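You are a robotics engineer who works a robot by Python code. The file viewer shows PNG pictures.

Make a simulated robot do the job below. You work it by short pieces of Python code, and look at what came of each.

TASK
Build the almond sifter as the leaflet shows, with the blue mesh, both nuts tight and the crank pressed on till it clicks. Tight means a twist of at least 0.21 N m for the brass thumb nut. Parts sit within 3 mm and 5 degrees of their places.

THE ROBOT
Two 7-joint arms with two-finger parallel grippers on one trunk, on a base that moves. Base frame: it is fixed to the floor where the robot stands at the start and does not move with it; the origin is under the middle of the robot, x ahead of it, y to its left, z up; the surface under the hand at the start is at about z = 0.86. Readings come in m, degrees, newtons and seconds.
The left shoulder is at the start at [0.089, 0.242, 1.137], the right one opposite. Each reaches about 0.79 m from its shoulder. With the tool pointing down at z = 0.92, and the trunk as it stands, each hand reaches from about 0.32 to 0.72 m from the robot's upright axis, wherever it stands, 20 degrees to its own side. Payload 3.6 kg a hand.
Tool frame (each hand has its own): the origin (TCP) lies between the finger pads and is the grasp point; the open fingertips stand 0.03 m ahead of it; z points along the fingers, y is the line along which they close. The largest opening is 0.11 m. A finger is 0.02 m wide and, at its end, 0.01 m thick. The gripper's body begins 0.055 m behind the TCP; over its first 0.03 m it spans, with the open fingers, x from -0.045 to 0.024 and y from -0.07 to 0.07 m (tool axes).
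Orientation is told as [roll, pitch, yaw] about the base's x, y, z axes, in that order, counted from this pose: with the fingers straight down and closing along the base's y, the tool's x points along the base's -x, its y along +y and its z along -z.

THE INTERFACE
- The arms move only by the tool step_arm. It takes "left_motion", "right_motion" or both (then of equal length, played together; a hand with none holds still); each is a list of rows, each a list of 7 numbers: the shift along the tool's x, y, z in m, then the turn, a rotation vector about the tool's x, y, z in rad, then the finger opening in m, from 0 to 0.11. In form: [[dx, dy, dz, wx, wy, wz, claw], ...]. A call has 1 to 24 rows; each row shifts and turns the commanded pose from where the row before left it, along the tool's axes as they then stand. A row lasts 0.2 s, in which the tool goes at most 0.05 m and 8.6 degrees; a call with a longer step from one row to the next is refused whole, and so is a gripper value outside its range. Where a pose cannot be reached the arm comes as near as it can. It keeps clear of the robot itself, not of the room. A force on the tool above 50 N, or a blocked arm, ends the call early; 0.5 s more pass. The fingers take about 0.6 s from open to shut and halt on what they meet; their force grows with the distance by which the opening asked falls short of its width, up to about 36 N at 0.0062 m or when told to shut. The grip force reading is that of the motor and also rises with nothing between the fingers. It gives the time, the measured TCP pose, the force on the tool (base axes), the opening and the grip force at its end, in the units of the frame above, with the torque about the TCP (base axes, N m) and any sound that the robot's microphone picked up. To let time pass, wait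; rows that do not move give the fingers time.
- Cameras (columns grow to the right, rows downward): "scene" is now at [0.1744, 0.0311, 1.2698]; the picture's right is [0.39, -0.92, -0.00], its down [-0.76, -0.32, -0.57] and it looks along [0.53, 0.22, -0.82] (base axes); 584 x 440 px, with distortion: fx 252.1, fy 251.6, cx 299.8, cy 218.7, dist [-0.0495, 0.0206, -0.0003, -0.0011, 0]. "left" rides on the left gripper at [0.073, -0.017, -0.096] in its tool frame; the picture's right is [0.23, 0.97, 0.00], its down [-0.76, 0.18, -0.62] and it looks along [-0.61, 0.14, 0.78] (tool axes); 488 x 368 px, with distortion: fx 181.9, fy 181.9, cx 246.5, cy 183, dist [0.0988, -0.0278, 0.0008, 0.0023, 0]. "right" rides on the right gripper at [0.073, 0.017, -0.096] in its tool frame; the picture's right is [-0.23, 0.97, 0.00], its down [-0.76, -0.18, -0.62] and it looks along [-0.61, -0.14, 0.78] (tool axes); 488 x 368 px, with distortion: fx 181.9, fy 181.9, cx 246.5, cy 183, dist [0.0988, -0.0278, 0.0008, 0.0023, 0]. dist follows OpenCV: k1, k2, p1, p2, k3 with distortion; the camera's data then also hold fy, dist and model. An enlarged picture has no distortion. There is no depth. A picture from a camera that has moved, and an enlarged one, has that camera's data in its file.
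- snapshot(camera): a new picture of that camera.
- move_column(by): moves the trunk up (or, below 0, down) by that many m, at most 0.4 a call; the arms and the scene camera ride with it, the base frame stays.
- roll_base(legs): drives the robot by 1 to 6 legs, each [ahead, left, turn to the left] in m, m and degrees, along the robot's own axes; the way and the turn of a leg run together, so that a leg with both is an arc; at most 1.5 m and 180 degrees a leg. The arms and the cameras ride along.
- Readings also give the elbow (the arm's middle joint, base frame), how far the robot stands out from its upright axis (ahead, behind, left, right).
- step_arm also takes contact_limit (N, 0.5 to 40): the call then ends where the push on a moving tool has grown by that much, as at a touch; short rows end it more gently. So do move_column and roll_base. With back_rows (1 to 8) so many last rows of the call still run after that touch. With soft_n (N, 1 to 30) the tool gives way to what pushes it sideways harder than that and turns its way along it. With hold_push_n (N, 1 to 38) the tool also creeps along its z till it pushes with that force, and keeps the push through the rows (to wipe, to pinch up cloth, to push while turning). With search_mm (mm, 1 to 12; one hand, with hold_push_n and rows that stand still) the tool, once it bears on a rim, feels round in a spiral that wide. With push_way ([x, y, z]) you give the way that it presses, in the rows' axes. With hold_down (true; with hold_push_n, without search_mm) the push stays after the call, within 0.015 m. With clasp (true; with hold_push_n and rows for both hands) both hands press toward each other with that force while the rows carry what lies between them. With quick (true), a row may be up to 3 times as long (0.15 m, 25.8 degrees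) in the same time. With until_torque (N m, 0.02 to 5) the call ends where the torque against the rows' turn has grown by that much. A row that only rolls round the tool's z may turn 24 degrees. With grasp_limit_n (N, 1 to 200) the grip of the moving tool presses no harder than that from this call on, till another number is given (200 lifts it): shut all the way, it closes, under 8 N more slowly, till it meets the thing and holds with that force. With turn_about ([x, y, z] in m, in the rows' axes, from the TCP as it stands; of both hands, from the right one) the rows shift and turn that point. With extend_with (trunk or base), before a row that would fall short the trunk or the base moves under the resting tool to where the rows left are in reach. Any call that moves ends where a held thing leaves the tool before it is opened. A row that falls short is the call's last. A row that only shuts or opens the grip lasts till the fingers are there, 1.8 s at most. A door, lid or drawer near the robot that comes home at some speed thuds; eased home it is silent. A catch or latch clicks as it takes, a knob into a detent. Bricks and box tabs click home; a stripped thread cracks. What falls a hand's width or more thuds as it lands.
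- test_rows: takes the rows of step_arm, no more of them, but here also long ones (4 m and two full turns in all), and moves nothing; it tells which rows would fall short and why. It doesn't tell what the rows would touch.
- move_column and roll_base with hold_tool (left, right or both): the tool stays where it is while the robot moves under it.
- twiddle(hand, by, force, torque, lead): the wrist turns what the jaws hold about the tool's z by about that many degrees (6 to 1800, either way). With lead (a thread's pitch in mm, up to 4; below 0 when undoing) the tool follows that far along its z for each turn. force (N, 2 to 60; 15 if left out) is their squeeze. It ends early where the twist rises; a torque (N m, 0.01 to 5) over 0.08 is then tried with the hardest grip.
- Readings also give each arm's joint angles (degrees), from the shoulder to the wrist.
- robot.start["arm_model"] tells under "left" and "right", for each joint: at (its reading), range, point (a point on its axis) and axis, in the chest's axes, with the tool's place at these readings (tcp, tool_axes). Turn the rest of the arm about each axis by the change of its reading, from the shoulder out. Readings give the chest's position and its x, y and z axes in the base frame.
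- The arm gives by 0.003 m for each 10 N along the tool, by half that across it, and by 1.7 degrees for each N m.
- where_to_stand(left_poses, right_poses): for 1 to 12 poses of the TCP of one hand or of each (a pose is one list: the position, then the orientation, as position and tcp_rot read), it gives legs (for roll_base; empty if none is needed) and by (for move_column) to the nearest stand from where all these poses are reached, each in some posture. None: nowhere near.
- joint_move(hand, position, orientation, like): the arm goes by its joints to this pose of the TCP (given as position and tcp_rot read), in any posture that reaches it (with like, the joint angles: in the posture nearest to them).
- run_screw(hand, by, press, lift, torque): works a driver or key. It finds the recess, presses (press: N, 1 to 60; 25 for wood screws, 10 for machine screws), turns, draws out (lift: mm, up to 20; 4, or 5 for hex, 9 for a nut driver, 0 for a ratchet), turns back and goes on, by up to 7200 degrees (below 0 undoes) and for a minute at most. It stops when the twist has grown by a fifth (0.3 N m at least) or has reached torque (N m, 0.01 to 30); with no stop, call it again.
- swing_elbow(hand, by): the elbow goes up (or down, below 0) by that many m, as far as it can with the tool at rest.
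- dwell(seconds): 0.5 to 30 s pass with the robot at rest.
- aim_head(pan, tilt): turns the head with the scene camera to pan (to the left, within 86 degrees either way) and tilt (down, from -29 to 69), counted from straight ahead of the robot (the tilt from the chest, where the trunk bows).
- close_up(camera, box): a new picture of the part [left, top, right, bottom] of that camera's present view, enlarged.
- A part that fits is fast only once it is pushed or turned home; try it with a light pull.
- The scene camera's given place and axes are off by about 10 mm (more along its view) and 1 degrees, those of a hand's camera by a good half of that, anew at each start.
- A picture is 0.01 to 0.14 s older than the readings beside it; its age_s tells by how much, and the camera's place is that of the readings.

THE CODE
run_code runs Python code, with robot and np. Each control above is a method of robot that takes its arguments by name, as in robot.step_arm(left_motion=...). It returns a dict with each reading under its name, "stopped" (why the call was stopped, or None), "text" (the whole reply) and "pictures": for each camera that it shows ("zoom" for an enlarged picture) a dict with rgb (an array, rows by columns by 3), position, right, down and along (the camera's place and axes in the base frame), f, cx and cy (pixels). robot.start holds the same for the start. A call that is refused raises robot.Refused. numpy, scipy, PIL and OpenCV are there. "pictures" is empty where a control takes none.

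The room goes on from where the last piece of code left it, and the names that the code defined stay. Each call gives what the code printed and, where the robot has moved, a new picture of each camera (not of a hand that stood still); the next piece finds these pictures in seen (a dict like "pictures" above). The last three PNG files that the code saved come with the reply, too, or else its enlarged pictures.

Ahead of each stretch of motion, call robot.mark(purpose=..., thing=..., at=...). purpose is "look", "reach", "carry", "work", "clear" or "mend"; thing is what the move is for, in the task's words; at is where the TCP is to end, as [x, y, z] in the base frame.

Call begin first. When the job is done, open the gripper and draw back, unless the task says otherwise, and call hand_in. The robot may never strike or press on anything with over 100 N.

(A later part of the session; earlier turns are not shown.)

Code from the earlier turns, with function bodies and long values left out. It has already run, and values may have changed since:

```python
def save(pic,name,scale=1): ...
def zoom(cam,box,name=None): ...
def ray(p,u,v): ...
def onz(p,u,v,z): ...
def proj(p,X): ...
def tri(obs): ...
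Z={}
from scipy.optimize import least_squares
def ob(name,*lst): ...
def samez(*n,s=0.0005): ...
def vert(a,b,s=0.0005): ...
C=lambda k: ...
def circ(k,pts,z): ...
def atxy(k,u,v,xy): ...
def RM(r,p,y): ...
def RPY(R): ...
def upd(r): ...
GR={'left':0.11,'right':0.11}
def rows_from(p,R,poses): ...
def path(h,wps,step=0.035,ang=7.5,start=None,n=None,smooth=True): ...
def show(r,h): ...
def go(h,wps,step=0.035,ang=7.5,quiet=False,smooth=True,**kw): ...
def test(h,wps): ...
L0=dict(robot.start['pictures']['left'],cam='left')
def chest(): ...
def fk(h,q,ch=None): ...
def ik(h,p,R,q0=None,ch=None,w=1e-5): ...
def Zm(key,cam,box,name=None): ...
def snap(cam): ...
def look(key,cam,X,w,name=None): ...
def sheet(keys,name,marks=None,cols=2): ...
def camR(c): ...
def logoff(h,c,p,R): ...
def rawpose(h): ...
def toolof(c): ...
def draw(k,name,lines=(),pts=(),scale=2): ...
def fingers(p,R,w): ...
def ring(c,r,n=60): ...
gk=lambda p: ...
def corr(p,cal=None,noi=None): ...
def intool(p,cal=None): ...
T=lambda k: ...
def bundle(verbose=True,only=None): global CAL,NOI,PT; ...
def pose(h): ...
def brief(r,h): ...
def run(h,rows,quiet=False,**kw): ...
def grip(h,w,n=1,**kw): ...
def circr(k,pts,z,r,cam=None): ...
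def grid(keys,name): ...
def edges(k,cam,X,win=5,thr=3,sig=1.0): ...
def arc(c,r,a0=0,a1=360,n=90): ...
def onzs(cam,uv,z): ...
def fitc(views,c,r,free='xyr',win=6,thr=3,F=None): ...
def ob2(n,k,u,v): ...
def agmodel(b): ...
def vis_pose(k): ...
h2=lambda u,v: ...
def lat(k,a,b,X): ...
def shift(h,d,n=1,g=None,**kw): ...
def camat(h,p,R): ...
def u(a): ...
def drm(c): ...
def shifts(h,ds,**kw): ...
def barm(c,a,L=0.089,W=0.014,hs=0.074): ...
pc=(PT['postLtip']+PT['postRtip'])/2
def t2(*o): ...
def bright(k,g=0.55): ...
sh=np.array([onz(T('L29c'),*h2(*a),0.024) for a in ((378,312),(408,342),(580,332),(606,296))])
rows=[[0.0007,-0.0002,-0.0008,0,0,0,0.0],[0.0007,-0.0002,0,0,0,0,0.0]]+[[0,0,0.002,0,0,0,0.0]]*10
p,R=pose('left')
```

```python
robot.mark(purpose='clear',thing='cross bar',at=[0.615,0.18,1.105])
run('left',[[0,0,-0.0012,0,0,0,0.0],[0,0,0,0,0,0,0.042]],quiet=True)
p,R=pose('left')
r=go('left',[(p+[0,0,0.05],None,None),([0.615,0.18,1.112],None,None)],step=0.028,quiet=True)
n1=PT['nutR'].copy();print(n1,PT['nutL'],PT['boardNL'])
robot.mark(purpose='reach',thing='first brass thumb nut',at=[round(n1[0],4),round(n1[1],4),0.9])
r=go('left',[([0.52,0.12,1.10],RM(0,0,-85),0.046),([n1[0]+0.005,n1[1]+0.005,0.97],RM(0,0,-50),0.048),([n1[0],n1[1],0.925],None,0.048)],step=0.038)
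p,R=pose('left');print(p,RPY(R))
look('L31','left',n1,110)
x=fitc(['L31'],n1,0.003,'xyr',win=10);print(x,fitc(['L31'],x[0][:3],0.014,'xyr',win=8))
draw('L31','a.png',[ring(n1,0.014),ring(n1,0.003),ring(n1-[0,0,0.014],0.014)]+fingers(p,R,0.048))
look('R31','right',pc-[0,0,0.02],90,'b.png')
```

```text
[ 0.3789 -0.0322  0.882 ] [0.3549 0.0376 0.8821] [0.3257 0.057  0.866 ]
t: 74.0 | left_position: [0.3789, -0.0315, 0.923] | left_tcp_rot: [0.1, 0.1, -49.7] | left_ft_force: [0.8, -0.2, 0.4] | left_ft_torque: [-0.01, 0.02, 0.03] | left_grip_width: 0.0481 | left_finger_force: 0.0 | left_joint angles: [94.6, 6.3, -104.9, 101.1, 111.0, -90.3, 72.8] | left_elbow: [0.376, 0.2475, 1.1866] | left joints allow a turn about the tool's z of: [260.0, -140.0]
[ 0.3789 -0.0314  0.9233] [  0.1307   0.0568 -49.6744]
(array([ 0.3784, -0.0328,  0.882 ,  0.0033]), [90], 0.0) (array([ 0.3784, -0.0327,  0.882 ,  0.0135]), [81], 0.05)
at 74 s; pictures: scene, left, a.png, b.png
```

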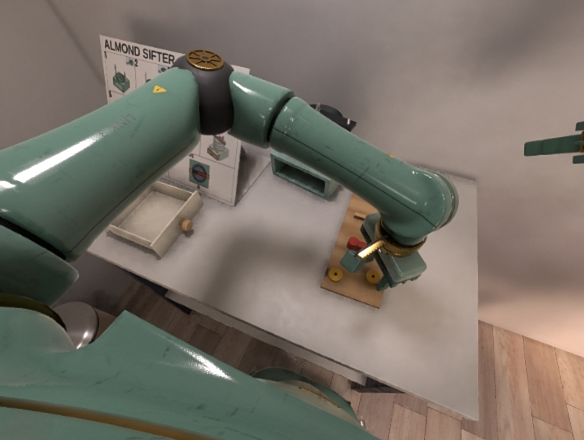

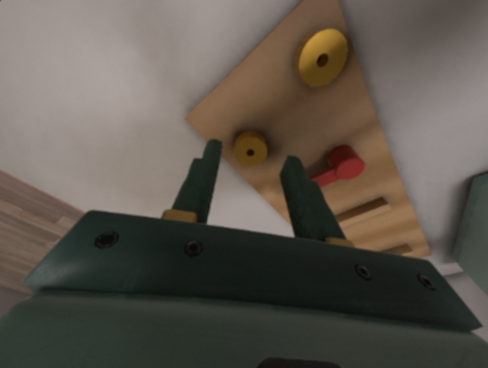

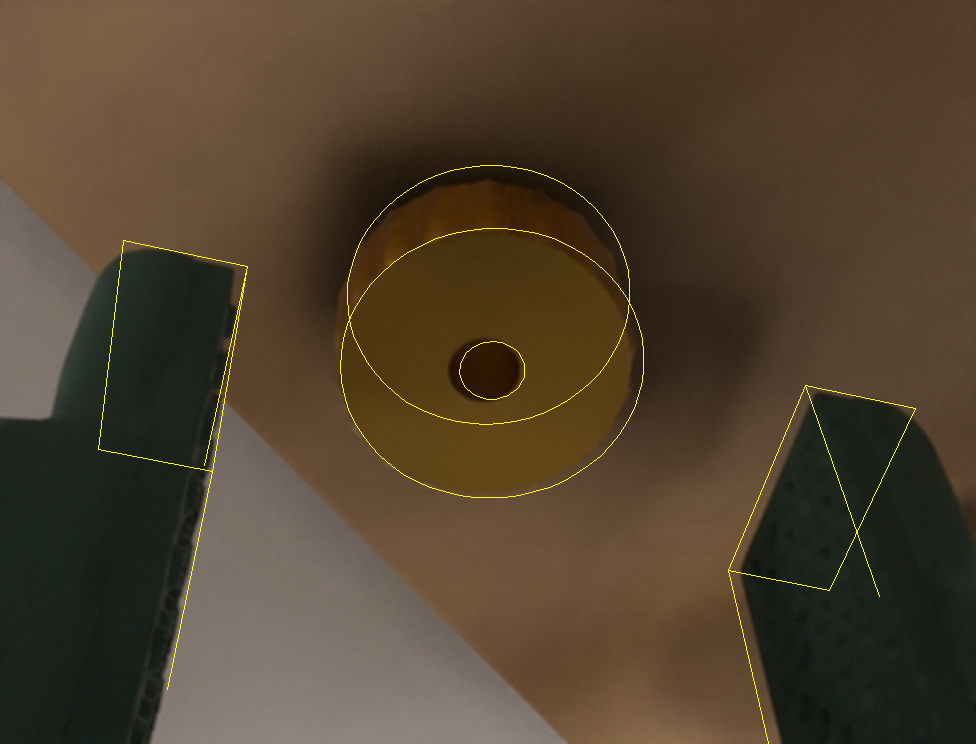

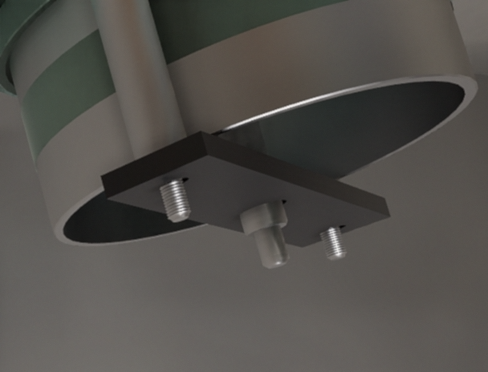

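```python
pv,_=vis_pose('L31'); n1=x[0][:3]+(p-pv)
r=go('left',[([n1[0],n1[1],0.9022],RM(0,0,-50),0.04)],step=0.012)
p,R=pose('left');print(p,RPY(R))
def nutT(k,z=0.020):
    p,R=pose('left');look(k,'left',p+R@[0,0,z],110)
    x=fitc([k],[0,0,z],0.0033,'xyr',win=12,F=T); y=fitc([k],x[0][:3],0.0135,'xyr',win=6,F=T);print(x,y)
    c=p+R@x[0][:3]; return x[0][:3]
nT=nutT('L32',p[2]-0.882);draw('L32','a.png',fingers(p,R,0.04))
```

```text
t: 75.2 | left_position: [0.3778, -0.0328, 0.9027] | left_tcp_rot: [0.1, 0.1, -50.2] | left_ft_force: [-0.4, -0.7, -0.7] | left_ft_torque: [0.0, 0.0, 0.02] | left_grip_width: 0.0392 | left_finger_force: 0.0 | left_joint angles: [92.1, 5.7, -106.0, 99.5, 108.2, -89.1, 71.6] | left_elbow: [0.375, 0.245, 1.177] | left joints allow a turn about the tool's z of: [250.0, -140.0]
[ 0.3785 -0.033   0.9031] [  0.0897   0.0983 -50.2568]
(array([0.0004, 0.0004, 0.0211, 0.0033]), [90], 0.0) (array([0.0004, 0.0004, 0.0211, 0.0135]), [86], 0.05)
at 75 s; pictures: scene, left, a.png
```

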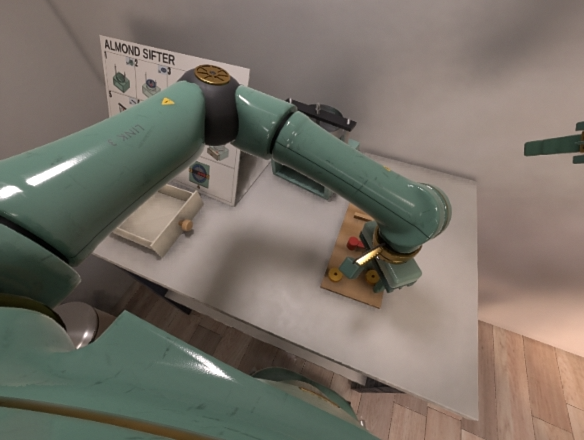

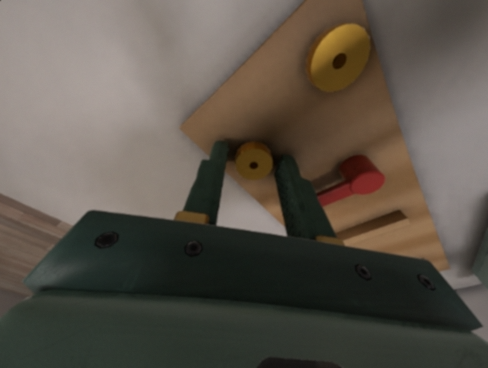

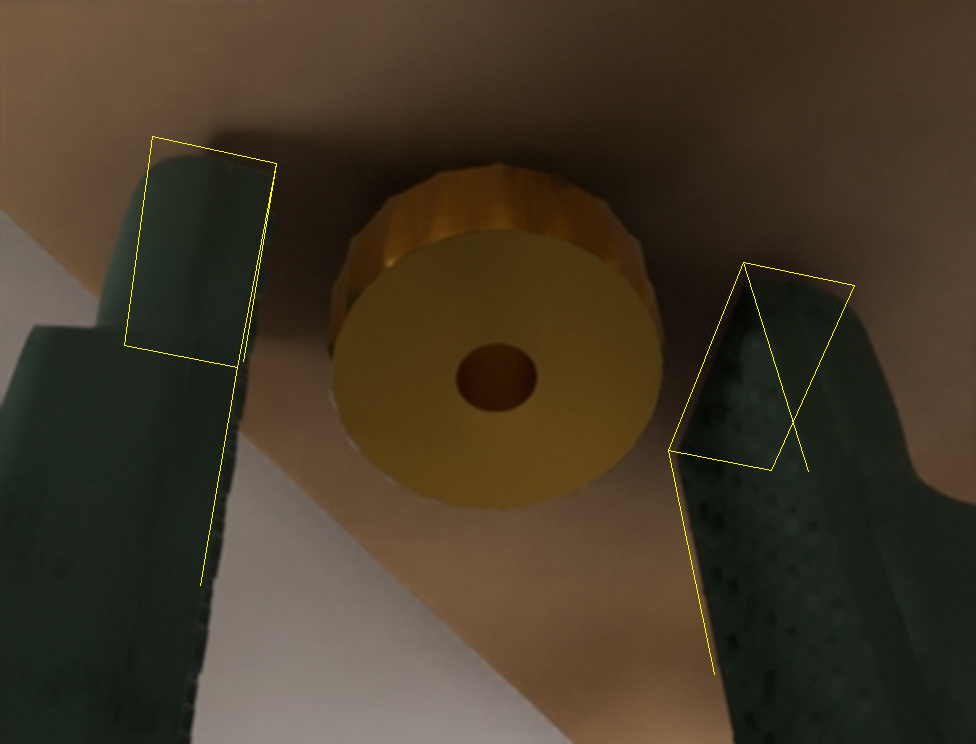

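```python
r=grip('left',0.0,grasp_limit_n=20)
assert 0.023<r['left_grip_width']<0.031
sR=PT['postRtip'].copy(); sL=PT['postLtip'].copy()
robot.mark(purpose='carry',thing='first brass thumb nut',at=[round(sR[0],4),round(sR[1],4),1.082])
p,R=pose('left')
r=go('left',[(p+[0,0,0.045],None,None),([0.55,0.07,1.105],RM(0,0,-45),None),([sR[0],sR[1],1.108],RM(0,0,-40),None),([sR[0],sR[1],1.088],None,None)],step=0.032)
p,R=pose('left');print(p,RPY(R))
nT=nutT('L33',0.0211)
look('S33','scene',sR+[0,0,0.005],45);look('R33','right',sR+[0,0,0.005],50)
def nutm(c): return [ring(c,0.0135),ring(c-np.array([0,0,0.012]),0.0135)]
for k,n in (('L33','a'),('S33','b'),('R33','c')): draw(k,n+'.png',nutm(p+R@nT),[sR])
```

```text
t: 76.4 | left_position: [0.378, -0.0332, 0.903] | left_tcp_rot: [0.0, 0.2, -50.1] | left_ft_force: [0.8, 0.7, 1.7] | left_mean force: [-0.23, 0.01, 0.18] | left_ft_torque: [-0.01, 0.01, -0.01] | left_grip_width: 0.0266 | left_finger_force: 17.5 | left_joint angles: [92.1, 5.6, -106.0, 99.3, 108.4, -89.1, 71.4] | left_elbow: [0.3767, 0.2448, 1.1732] | left joints allow a turn about the tool's z of: [250.0, -140.0]
t: 79.7 | left_position: [0.6202, 0.1158, 1.0883] | left_tcp_rot: [-0.2, -0.2, -40.0] | left_ft_force: [0.1, 0.0, -0.7] | left_ft_torque: [-0.01, 0.0, 0.0] | left_grip_width: 0.0266 | left_finger_force: 18.0 | left_joint angles: [106.3, 10.2, -95.1, 47.7, 136.8, -114.2, 35.2] | left_elbow: [0.3749, 0.2658, 1.2586] | left joints allow a turn about the tool's z of: [230.0, -150.0]
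[0.6201 0.1165 1.0876] [ -0.1116  -0.2438 -39.9181]
(array([ 0.0008, -0.0001,  0.0211,  0.0033]), [90], 0.0) (array([ 0.0009, -0.0001,  0.0211,  0.0135]), [79], 0.05)
at 80 s; pictures: scene, left, a.png, b.png, c.png
```

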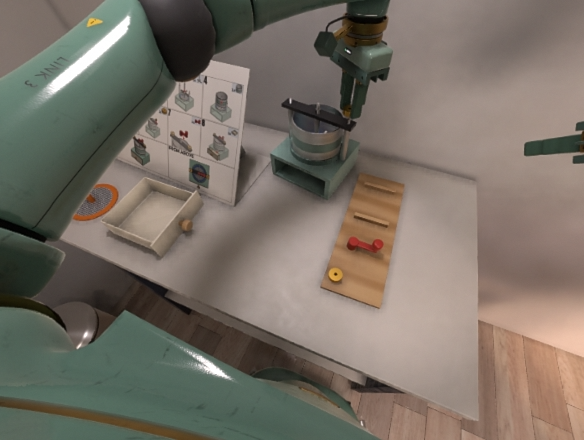

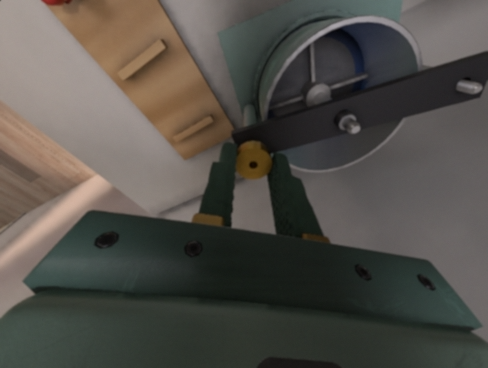

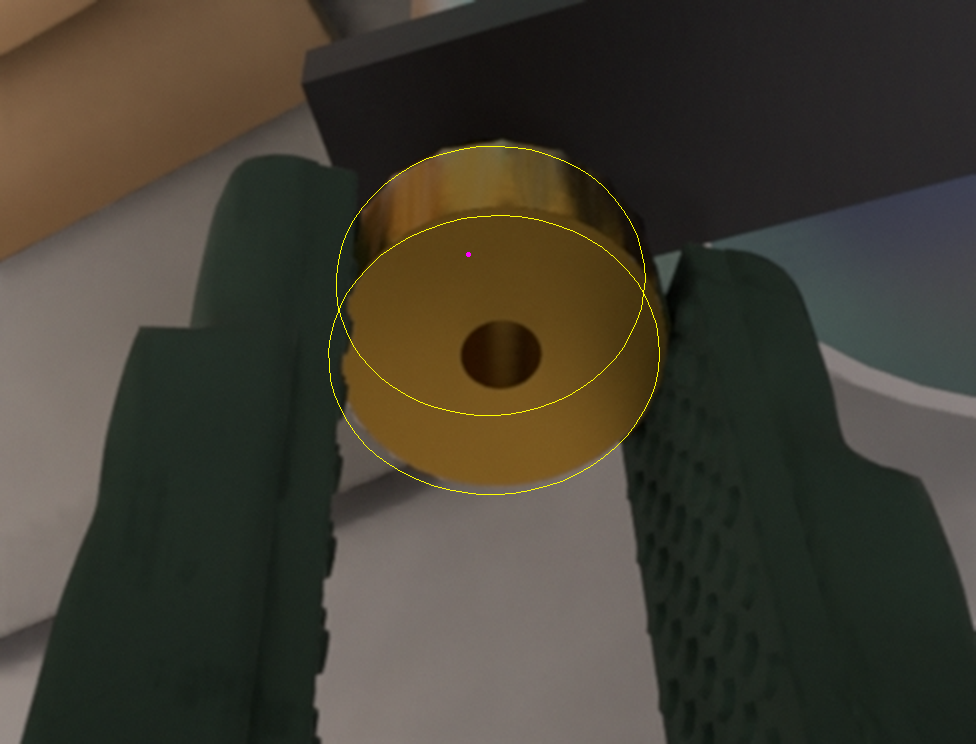

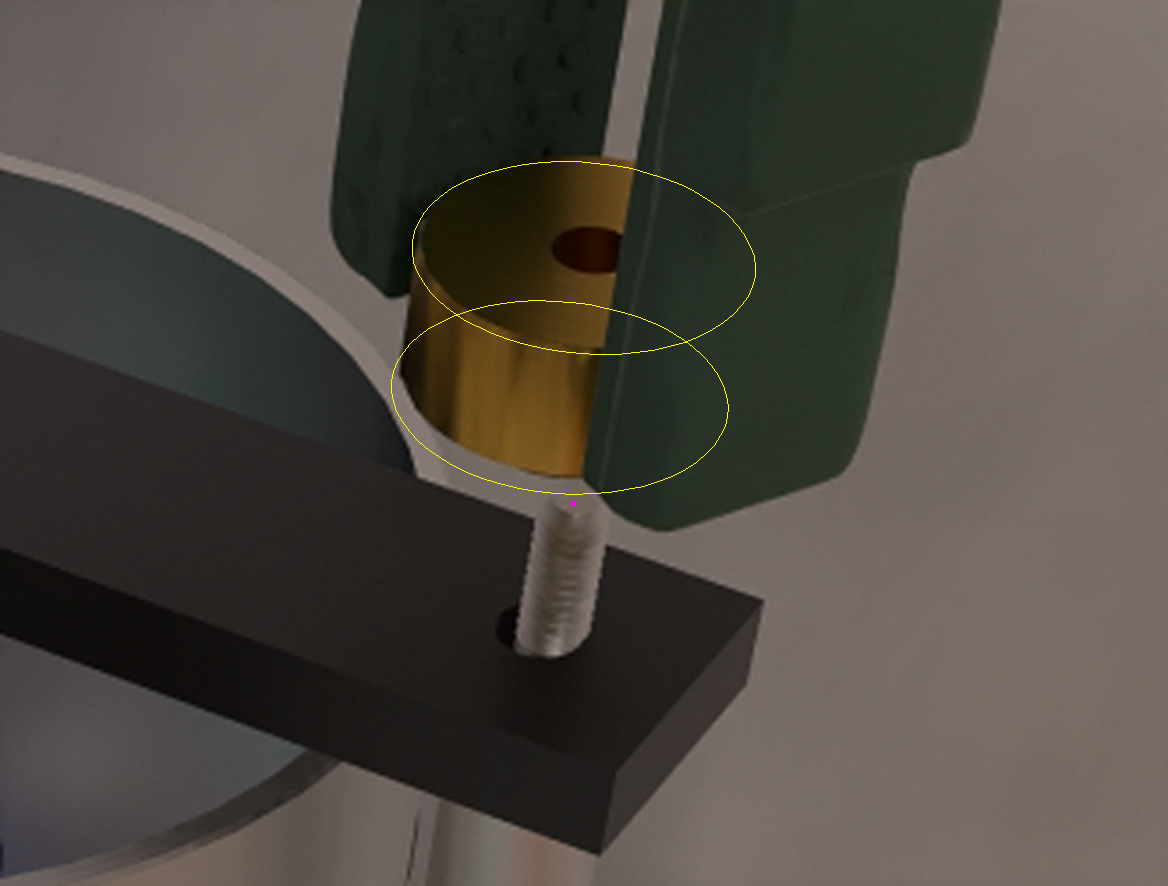

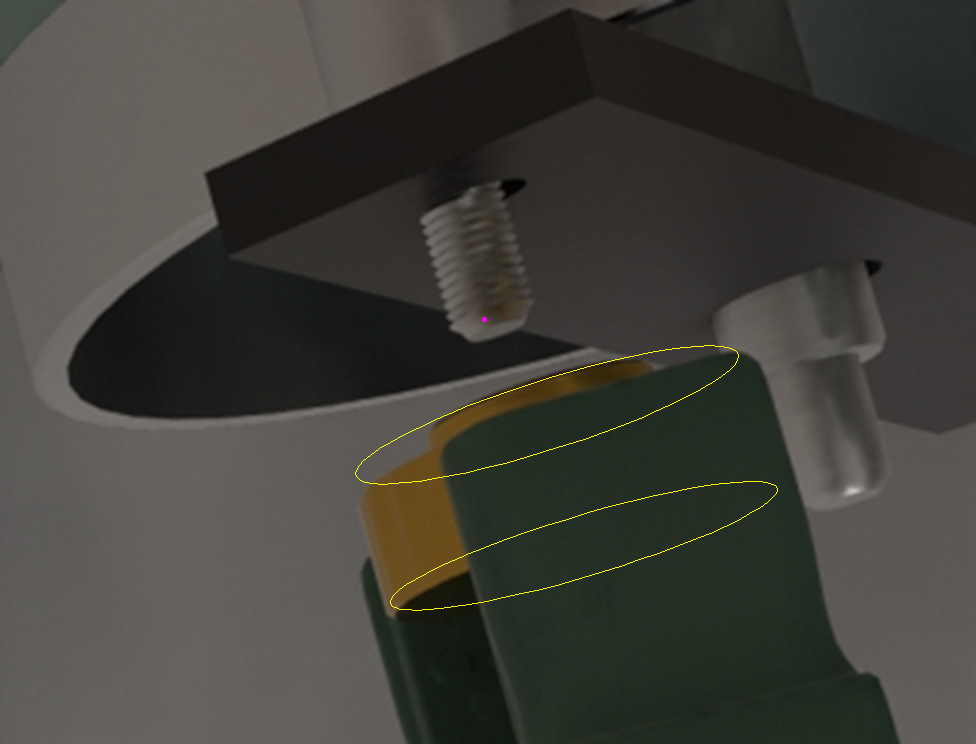

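```python
def line(k,a,off=0.0):
    """vertical plane through camera and pixel a, shifted by off to the camera's left: returns n, n.x"""
    o,d=ray(C(k),*h2(*a));d=d[:2]/np.linalg.norm(d[:2]);n=np.array([-d[1],d[0]]);return n,n@o[:2]+off
def xing(*L): return np.linalg.lstsq(np.array([l[0] for l in L]),np.array([l[1] for l in L]),rcond=None)[0]
st=xing(line('S33',(576,503)),line('S33',(555,636)),line('R33',(496,331)),line('R33',(464,205)))
nu=xing(line('S33',(595,249)),line('R33',(362,505),0.0135),line('R33',(390,612),0.0135))
print(st,nu,nu-st,'boss',xing(line('S33',(595,249)),line('R33',(431,437)),line('R33',(655,372)))-st)
print(atxy('S33',*h2(595,249),nu),atxy('S33',*h2(576,503),st),atxy('R33',*h2(543,402),nu),atxy('R33',*h2(496,331),st))
cn=t2(('S33',616,772),('R33',596,96));print(cn,onz(C('L33'),*h2(302,83),cn[0][2]),onz(C('L33'),*h2(501,354),atxy('S33',*h2(595,249),nu)[2]))
```

```text
[0.6194 0.1139] [0.6192 0.116 ] [-0.0003  0.0021] boss [-0.001   0.0016]
[0.6192 0.116  1.0675] [0.6194 0.114  1.0457] [0.6188 0.1162 1.0534] [0.6195 0.1138 1.0465]
(array([0.6028, 0.1038, 1.0342]), array([0.1925, 0.1925])) [0.6026 0.1059 1.0342] [0.6182 0.118  1.0675]
at 80 s; pictures: none, as the robot has not moved
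```

```python
p,R=pose('left'); nb=np.array([0.0008,0,0.037]); b=p+R@nb+[0.0008,-0.0019,-0.002]; B=RM(-0.05,-0.1,-40)
r=go('left',[(b-B@nb,B,None)],step=0.002)
p,R=pose('left');print(p,RPY(R))
nT=nutT('L34',0.0211)
look('S34','scene',sR+[0,0,0.005],45);look('R34','right',sR+[0,0,0.005],50)
for k,n in (('L34','a'),('S34','b'),('R34','c')): draw(k,n+'.png')
```

```text
t: 80.5 | left_position: [0.6214, 0.1137, 1.0865] | left_tcp_rot: [-0.1, -0.1, -39.9] | left_ft_force: [0.2, 0.0, -1.0] | left_ft_torque: [0.0, 0.02, 0.01] | left_grip_width: 0.0266 | left_finger_force: 17.8 | left_joint angles: [106.0, 9.6, -95.0, 46.7, 136.6, -114.1, 34.7] | left_elbow: [0.3766, 0.2668, 1.2544] | left joints allow a turn about the tool's z of: [220.0, -150.0]
[0.6218 0.114  1.0859] [ -0.1526  -0.1083 -39.9468]
(array([ 0.0008, -0.0001,  0.0211,  0.0033]), [90], 0.0) (array([ 0.0009, -0.0001,  0.0211,  0.0135]), [81], 0.05)
at 81 s; pictures: scene, a.png, b.png, c.png
```

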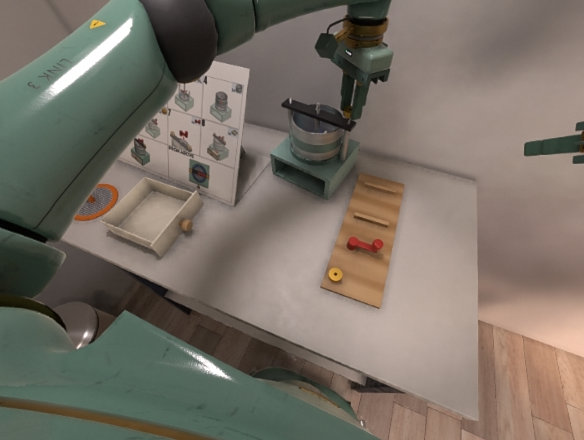

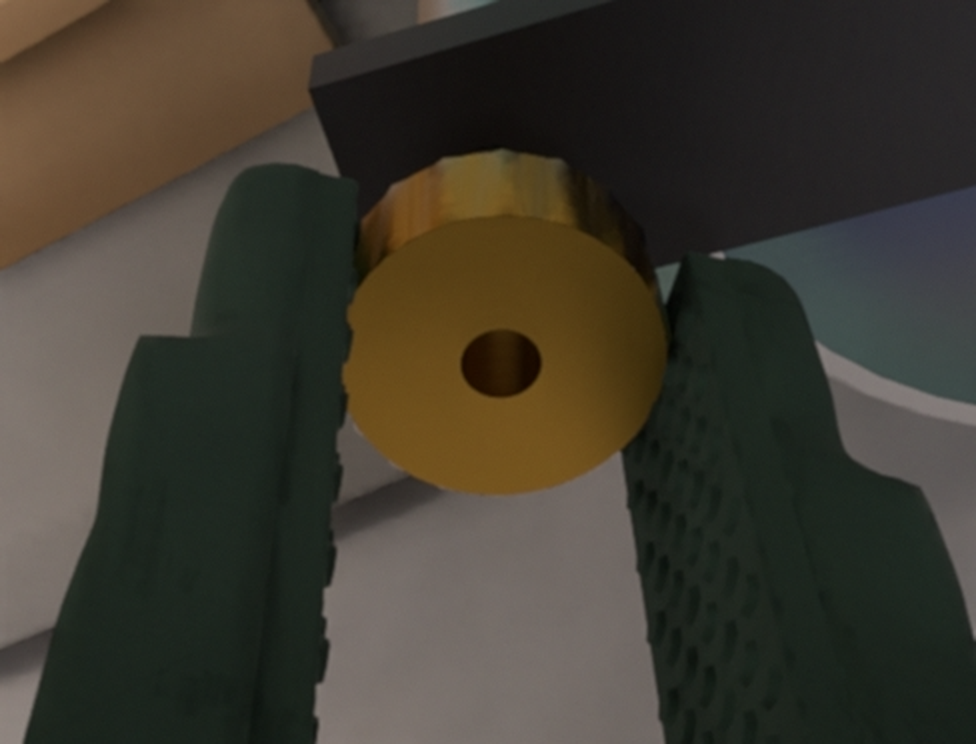

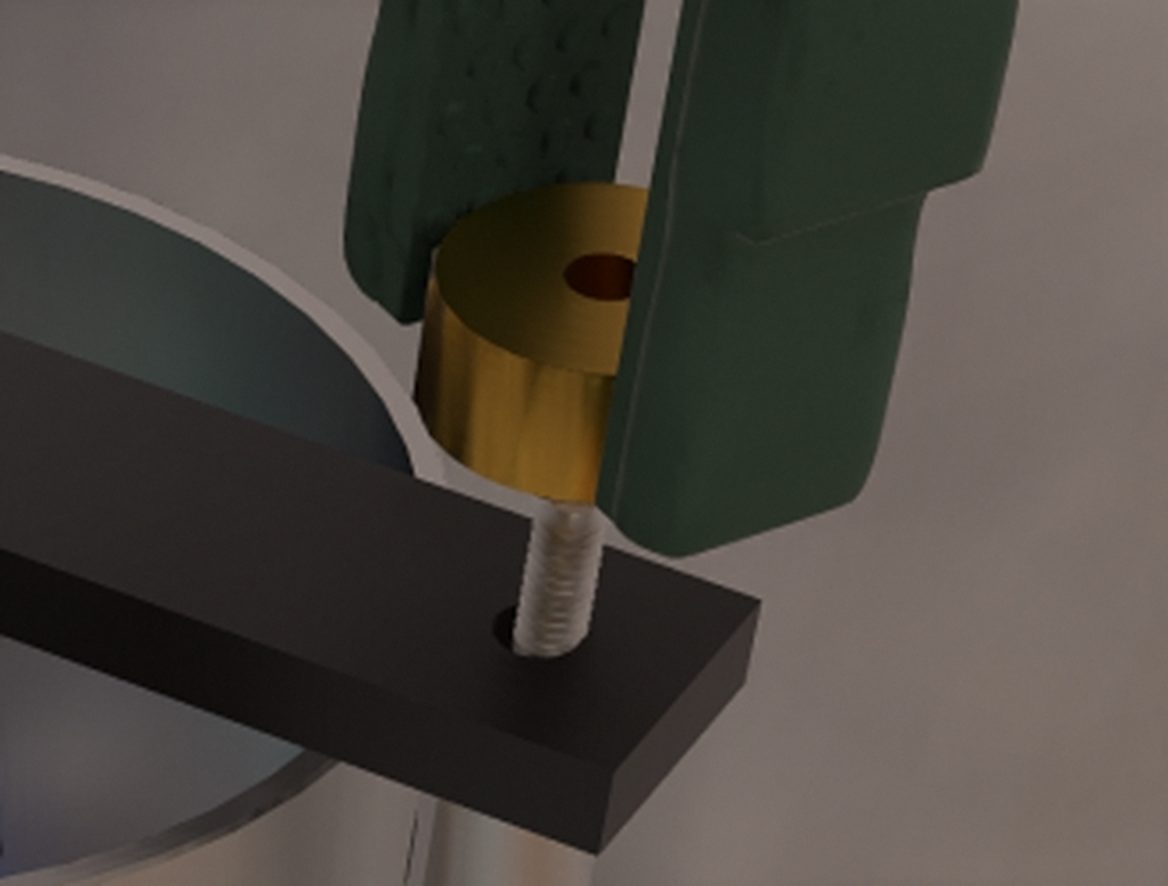

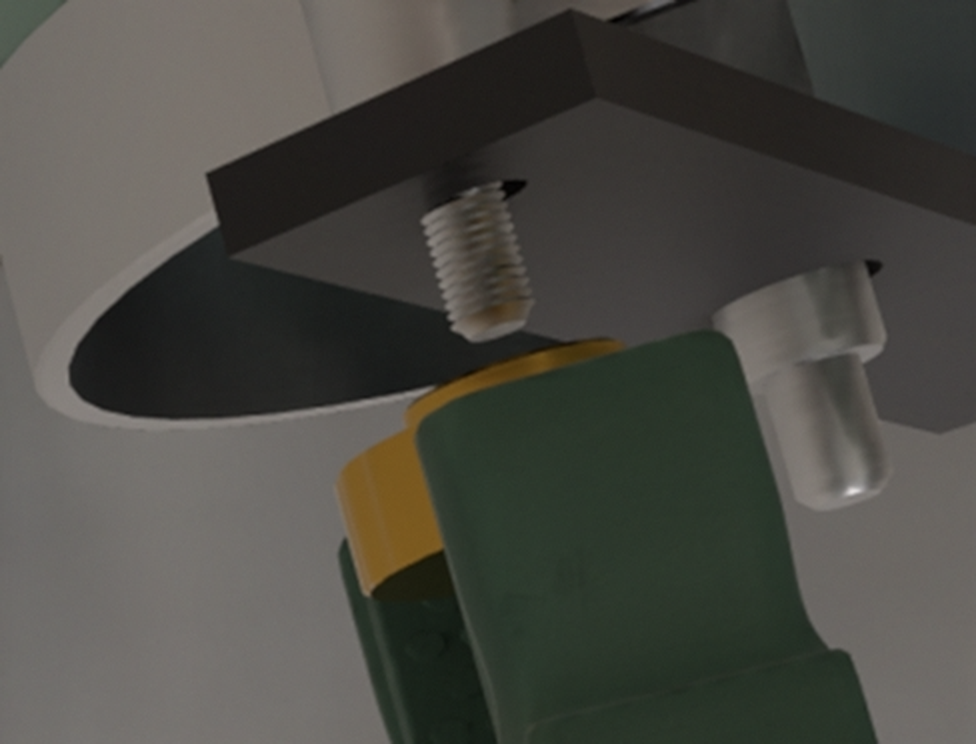

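```python
st=xing(line('S34',(573,510)),line('S34',(552,636)),line('R34',(497,331)),line('R34',(465,205)))
nu=xing(line('S34',(607,277)),line('R34',(337,487),0.0135),line('R34',(365,592),0.0135))
bo=xing(line('S34',(607,277)),line('R34',(405,415)),line('R34',(626,345)))
lc=(onz(C('L34'),*h2(501,363),1.0655)-onz(C('L34'),*h2(309,90),1.0342)+cn[0])[:2]
print(nu-st,bo-st,lc-st)
e=(nu+bo+lc)/3-st
if np.linalg.norm(e)<0.0008:
    r=shifts('left',[[0,0,-0.0015]]*9,contact_limit=4)
    p,R=pose('left');print(p,RPY(R))
    nT=nutT('L35',0.0211)
    look('S35','scene',sR+[0,0,0.005],45,'a.png');look('R35','right',sR+[0,0,0.005],50,'b.png')
```

```text
[0.0006 0.0007] [-0.0001  0.0002] [-0.0004  0.0004]
t: 82.6 | left_position: [0.6212, 0.1142, 1.0737] | left_tcp_rot: [0.0, -0.1, -39.8] | left_ft_force: [0.4, 1.4, 2.0] | left_ft_torque: [0.06, 0.0, -0.02] | left_grip_width: 0.0266 | left_finger_force: 17.8 | left_joint angles: [104.8, 9.9, -95.1, 47.8, 134.9, -112.5, 34.6] | left_elbow: [0.3764, 0.2655, 1.2497] | left joints allow a turn about the tool's z of: [220.0, -150.0]
[0.6215 0.1139 1.0732] [  0.0297  -0.1554 -39.9146]
(array([ 0.001 , -0.0001,  0.0211,  0.0033]), [86], 0.01) (array([ 0.0011, -0.0001,  0.0211,  0.0135]), [85], 0.04)
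at 83 s; pictures: scene, left, a.png, b.png
```

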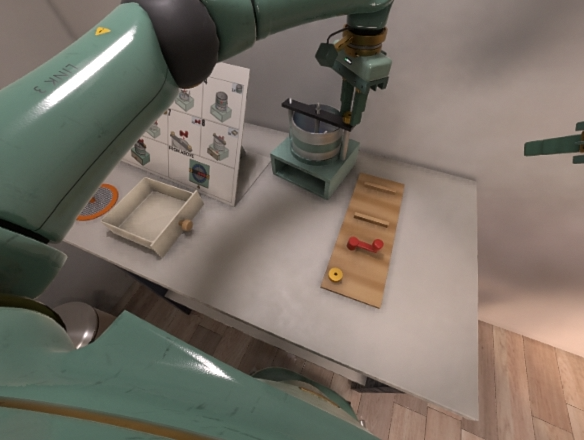

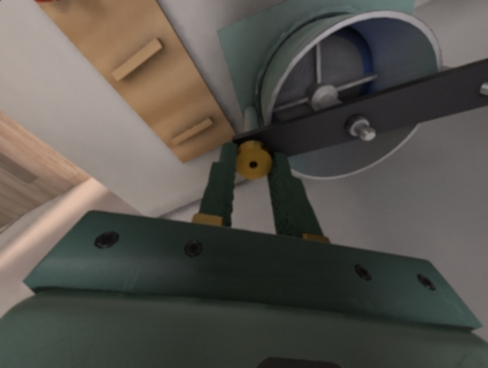

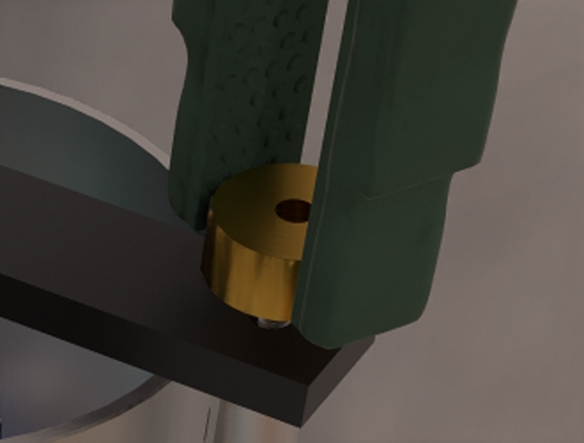

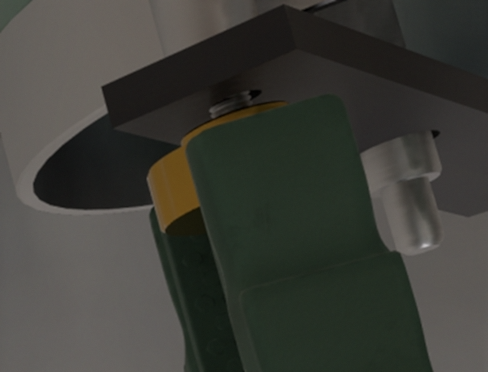

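```python
robot.mark(purpose='work',thing='first brass thumb nut',at=[0.6208,0.1143,1.0695])
r=upd(robot.twiddle(hand='left',by=180,force=12,torque=0.28,lead=1.0)); brief(r,'left'); GR['left']=r['left_grip_width']
p,R=pose('left');print(p,RPY(R))
nT=nutT('L36',0.0211);draw('L36','c.png',scale=1)
look('S36','scene',sR+[0,0,0.005],45,'a.png');look('R36','right',sR+[0,0,0.005],50,'b.png')
```

```text
t: 88.1 | left_position: [0.6191, 0.1137, 1.0718] | left_tcp_rot: [-0.1, -0.1, 139.9] | left_ft_force: [0.8, 0.0, -0.3] | left_mean force: [0.46, 0.86, 0.73] | left_ft_torque: [0.0, -0.02, -0.02] | left_grip_width: 0.0417 | left_finger_force: 0.0 | left_joint angles: [87.9, 5.4, -51.6, 49.0, 112.7, -143.1, -129.7] | left_elbow: [0.3762, 0.2484, 1.177] | fingers rolled: 180.0 | strokes: 2
[0.6189 0.114  1.0722] [ -0.0502  -0.1447 139.9308]
(array([ 0.0005, -0.001 ,  0.0211,  0.0033]), [86], 0.02) (array([ 0.0005, -0.001 ,  0.0211,  0.0135]), [88], 0.05)
at 88 s; pictures: scene, left, c.png, a.png, b.png
```

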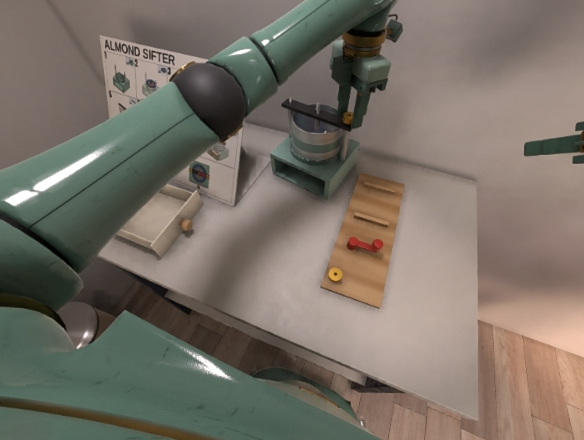

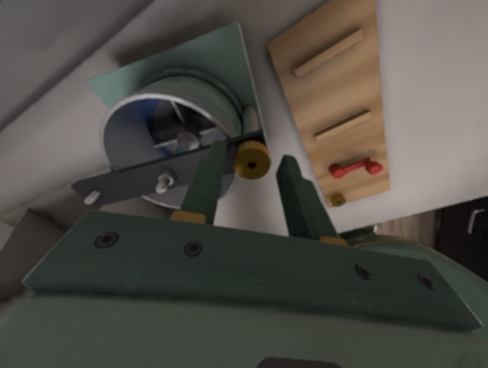

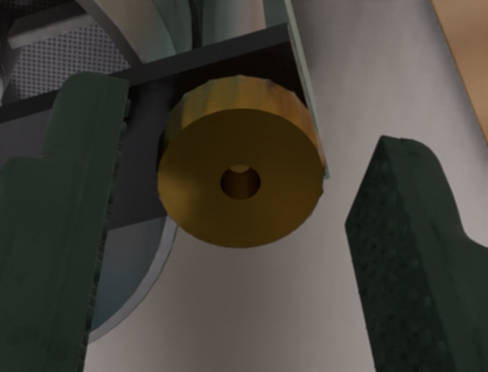

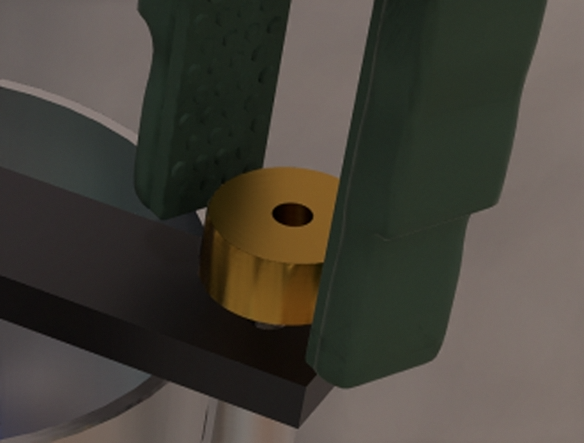

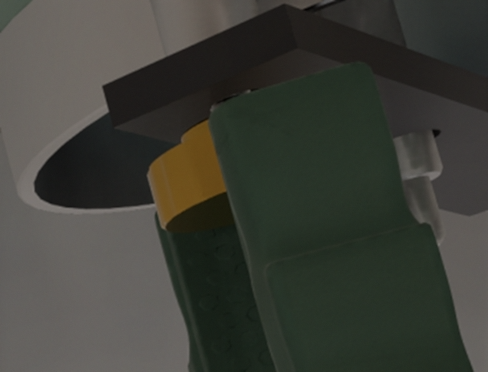

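```python
r=upd(robot.twiddle(hand='left',by=1800,force=12,torque=0.28,lead=1.0)); brief(r,'left'); GR['left']=r['left_grip_width']
p,R=pose('left');print(p,RPY(R))
nT=nutT('L37',0.0211);draw('L37','c.png',scale=1)
look('S37','scene',sR+[0,0,0.005],45,'a.png');look('R37','right',sR+[0,0,0.005],50,'b.png')
```

```text
t: 151.3 | left_position: [0.6215, 0.1149, 1.0686] | left_tcp_rot: [-0.3, -0.6, -92.6] | left_ft_force: [-0.5, -0.4, 0.3] | left_mean force: [-0.41, 0.16, 0.55] | left_ft_torque: [0.0, 0.04, -0.03] | left_grip_width: 0.0413 | left_finger_force: 0.1 | left_joint angles: [92.6, 8.2, -65.1, 47.7, 118.6, -131.6, -8.4] | left_elbow: [0.3773, 0.2578, 1.1964] | fingers rolled: 1307.0 | strokes: 10 | stopped: the twist at the wrist rose to the torque asked for
[0.6219 0.115  1.0686] [ -0.3533  -0.6253 -92.5228]
(array([-0.001 , -0.0007,  0.0211,  0.0033]), [89], 0.01) (array([-0.0009, -0.0007,  0.0211,  0.0136]), [84], 0.07)
at 151 s; pictures: scene, left, c.png, a.png, b.png
```

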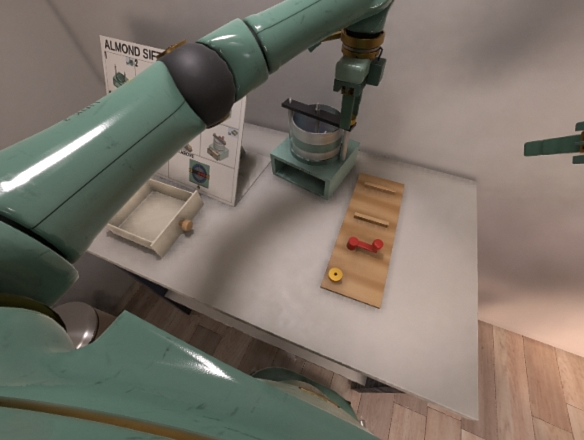

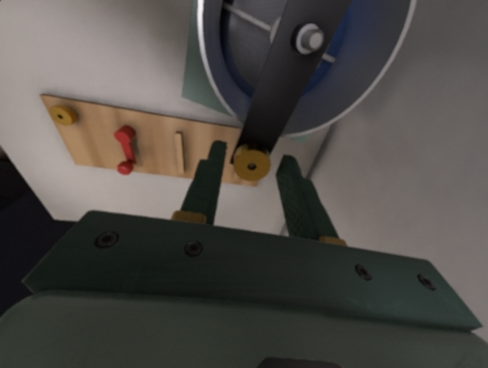

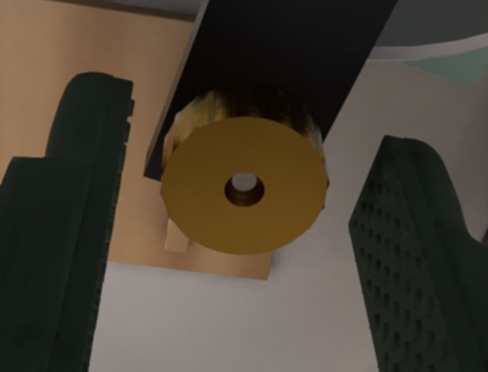

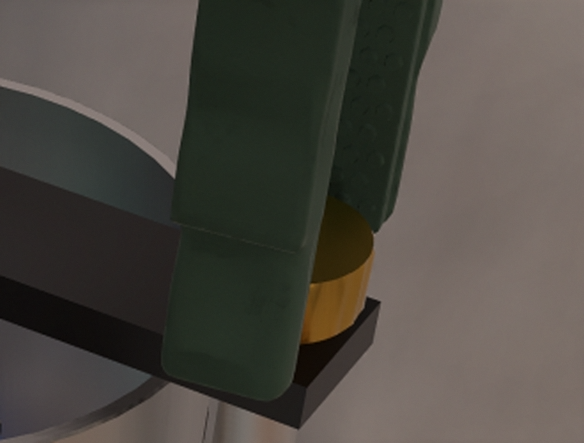

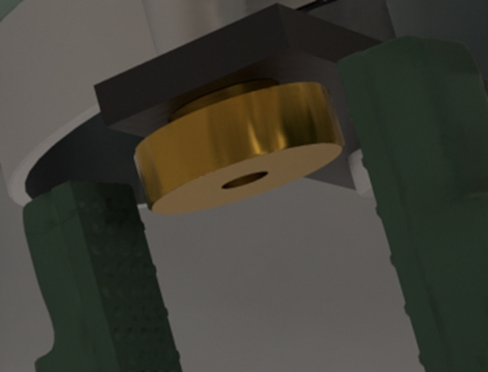

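```python
r=grip('left',0.0,grasp_limit_n=200)
for i in range(14):
    r=run('left',[[0,0,0,0,0,np.radians(0.3),0.0]],quiet=True)
    print(i,r['t'],r['left_tcp_rot'],r['left_ft_torque'],r['left_ft_force'],r['stopped'],[l for l in r['text'].split('\n') if 'sound' in l or 'hear' in l])
    if abs(r['left_ft_torque'][2])>0.27: break
look('R38','right',sR+[0,0,0.005],50,'b.png')
```

```text
t: 152.1 | left_position: [0.6205, 0.114, 1.0696] | left_tcp_rot: [-0.3, -0.6, -92.5] | left_ft_force: [-0.6, 1.8, 0.9] | left_mean force: [-0.45, 0.31, 0.3] | left_ft_torque: [-0.05, 0.05, 0.04] | left_grip_width: 0.0265 | left_finger_force: 36.3 | left_joint angles: [92.6, 8.3, -65.2, 48.0, 118.8, -131.8, -8.0] | left_elbow: [0.376, 0.2603, 1.1982] | left joints allow a turn about the tool's z of: [170.0, -200.0]
0 152.3 [-0.3, -0.6, -92.5] [-0.01, 0.05, 0.03] [-1.0, 0.9, 0.6] None []
1 152.7 [-0.3, -0.6, -92.6] [-0.02, 0.01, 0.22] [-2.6, 0.2, 0.3] None []
2 153.0 [-0.3, -0.5, -92.6] [0.08, -0.04, 0.17] [-2.5, 0.5, -0.3] None []
3 153.4 [-0.4, -0.6, -93.0] [0.05, 0.0, 0.36] [-1.9, -0.2, 0.2] None []
at 153 s; pictures: scene, left, b.png
```

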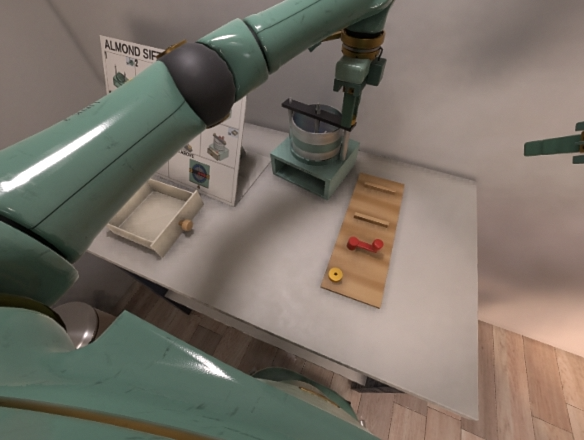

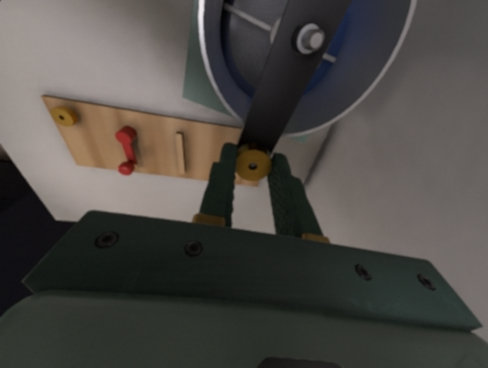

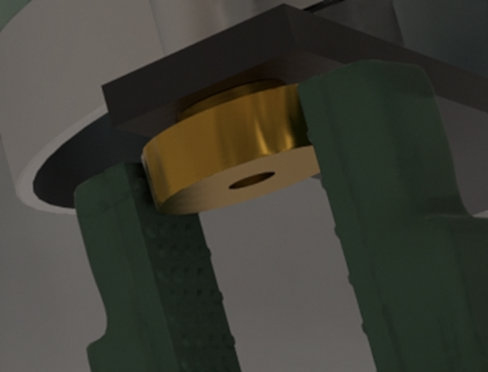

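```python
robot.mark(purpose='clear',thing='first brass thumb nut',at=[0.605,0.11,1.105])
grip('left',0.042,quiet=True)
p,R=pose('left')
r=go('left',[(p+[0,0,0.026],None,None),([0.605,0.11,1.105],None,None)],step=0.025,quiet=True)
n2=PT['nutL'].copy()
robot.mark(purpose='reach',thing='second brass thumb nut',at=[round(n2[0],4),round(n2[1],4),0.902])
r=go('left',[([0.52,0.085,1.09],RM(0,0,-80),0.046),([n2[0]+0.005,n2[1]+0.002,0.965],RM(0,0,-50),0.048),([n2[0],n2[1],0.925],None,0.048)],step=0.038)
p,R=pose('left');print(p,RPY(R))
look('L39','left',n2,110)
x=fitc(['L39'],n2,0.0033,'xyr',win=12);print(x,fitc(['L39'],x[0][:3],0.0135,'xyr',win=8))
draw('L39','a.png',[ring(x[0][:3],0.0135),ring(x[0][:3],0.0033)],scale=1)
look('R39','right',pc-[0,0,0.02],90,'b.png')
```

```text
t: 157.5 | left_position: [0.3551, 0.0392, 0.9245] | left_tcp_rot: [-0.2, 0.1, -50.0] | left_ft_force: [0.4, -0.4, -0.7] | left_ft_torque: [0.02, -0.03, 0.03] | left_grip_width: 0.0483 | left_finger_force: 0.0 | left_joint angles: [80.8, 21.5, -91.7, 116.6, 108.3, -109.3, 80.6] | left_elbow: [0.3529, 0.3297, 1.1223] | left joints allow a turn about the tool's z of: [270.0, -100.0]
[0.3547 0.0386 0.9235] [ -0.2516   0.1169 -49.9232]
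(array([0.353 , 0.0365, 0.8821, 0.0032]), [90], 0.0) (array([0.353 , 0.0366, 0.8821, 0.0133]), [78], 0.06)
at 157 s; pictures: scene, left, a.png, b.png
```

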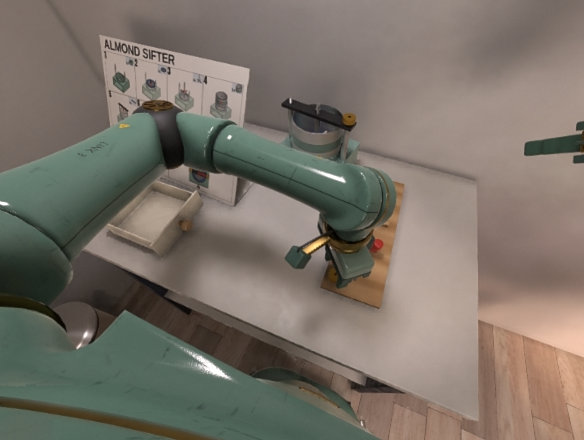

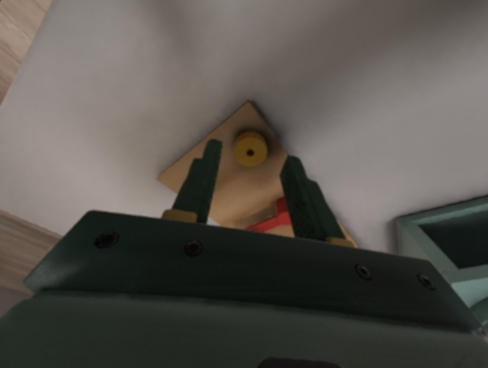

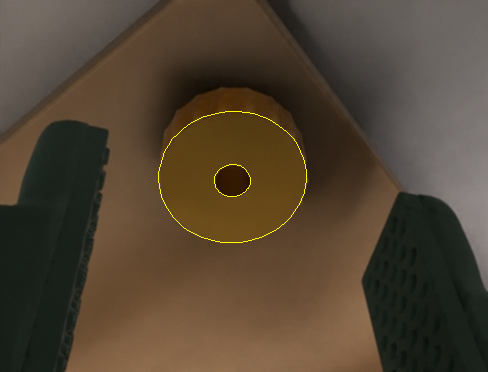

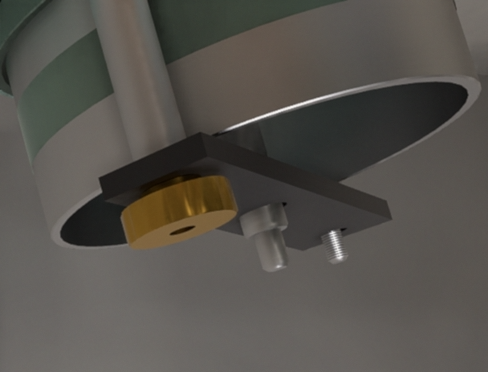

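```python
y=fitc(['L39'],R.T@(x[0][:3]-vis_pose('L39')[0]),0.0135,'xyz',win=8,F=T);print(y)
n2=p+R@y[0][:3];print(n2)
r=go('left',[([n2[0],n2[1],n2[2]+0.0208],RM(0,0,-50),0.04)],step=0.012)
p,R=pose('left');print(p,RPY(R))
nT=nutT('L40',0.0208);print(fitc(['L40'],nT,0.0135,'xyz',win=6,F=T));draw('L40','a.png',fingers(p,R,0.04),scale=1)
```

```text
(array([-0.0012, -0.0014,  0.042 ,  0.0135]), [78], 0.05)
[0.3542 0.0367 0.8815]
t: 158.5 | left_position: [0.3541, 0.0358, 0.9044] | left_tcp_rot: [0.2, 0.1, -49.8] | left_ft_force: [0.3, 0.8, 0.2] | left_ft_torque: [-0.05, 0.02, -0.03] | left_grip_width: 0.0404 | left_finger_force: 0.0 | left_joint angles: [78.1, 20.7, -92.8, 114.8, 104.3, -108.2, 79.4] | left_elbow: [0.3483, 0.326, 1.1114] | left joints allow a turn about the tool's z of: [270.0, -100.0]
[0.3544 0.0358 0.904 ] [  0.2051   0.0879 -49.9098]
(array([0.0014, 0.0011, 0.0208, 0.0033]), [90], 0.0) (array([0.0014, 0.0011, 0.0208, 0.0134]), [81], 0.04)
(array([0.0011, 0.0013, 0.0213, 0.0135]), [81], 0.04)
at 158 s; pictures: scene, left, a.png
```

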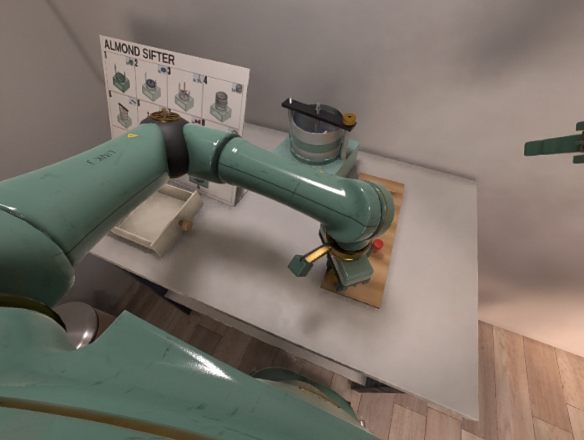

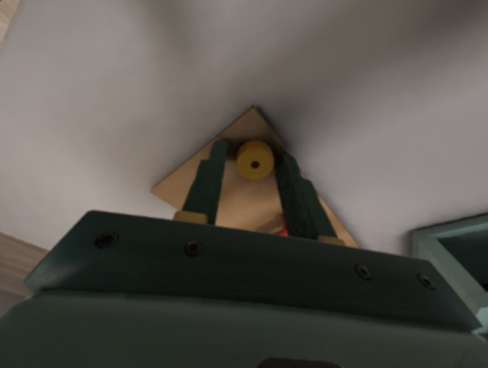

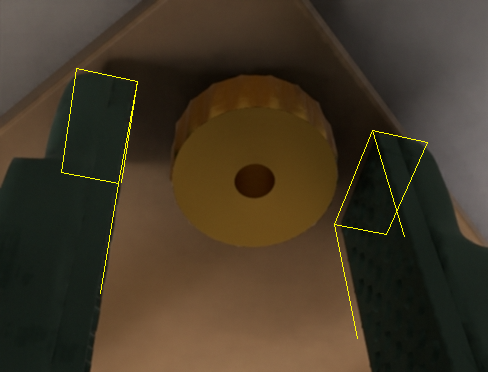

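```python
s=snap('right');print(proj(corr(s),[0.585,0.316,1.12]))
Zm('R40','right',[408,130,488,200]);bright('R40',0.6);draw('R40','a.png',[np.array([[0.436,0.3225,0.862],[0.585,0.316,1.12]])*1.0],[PT['leafTR'],sL])
print(PT['leafTR'])
c9=C('L9')['position'];print('cam',c9,atxy('S9b',290,228,c9+0.012*u(120)-0.012*u(25)),atxy('S9b',195,120,c9))
p21,R21=vis_pose('L21')
for yy in (0.06,0.065,0.07): print(yy,R21.T@(atxy('S21',*h2(484,98),p21+R21@[0.024,-yy,-0.055])-p21))
t=intool(L0)
print([onz(t,a,b,-0.055) for a,b in ((90,211),(430,261))])
```

```text
[494.2128 153.5845]
[0.5848 0.3154 1.1237]
cam [0.5914 0.247  1.065 ] [0.5766 0.2484 1.075 ] [0.5786 0.2697 1.0923]
0.06 [ 0.0234 -0.06   -0.0566]
0.065 [ 0.0233 -0.065  -0.0585]
0.07 [ 0.0232 -0.07   -0.0603]
[array([ 0.0221, -0.0551, -0.055 ]), array([ 0.0221,  0.056 , -0.055 ])]
at 158 s; pictures: a.png
```

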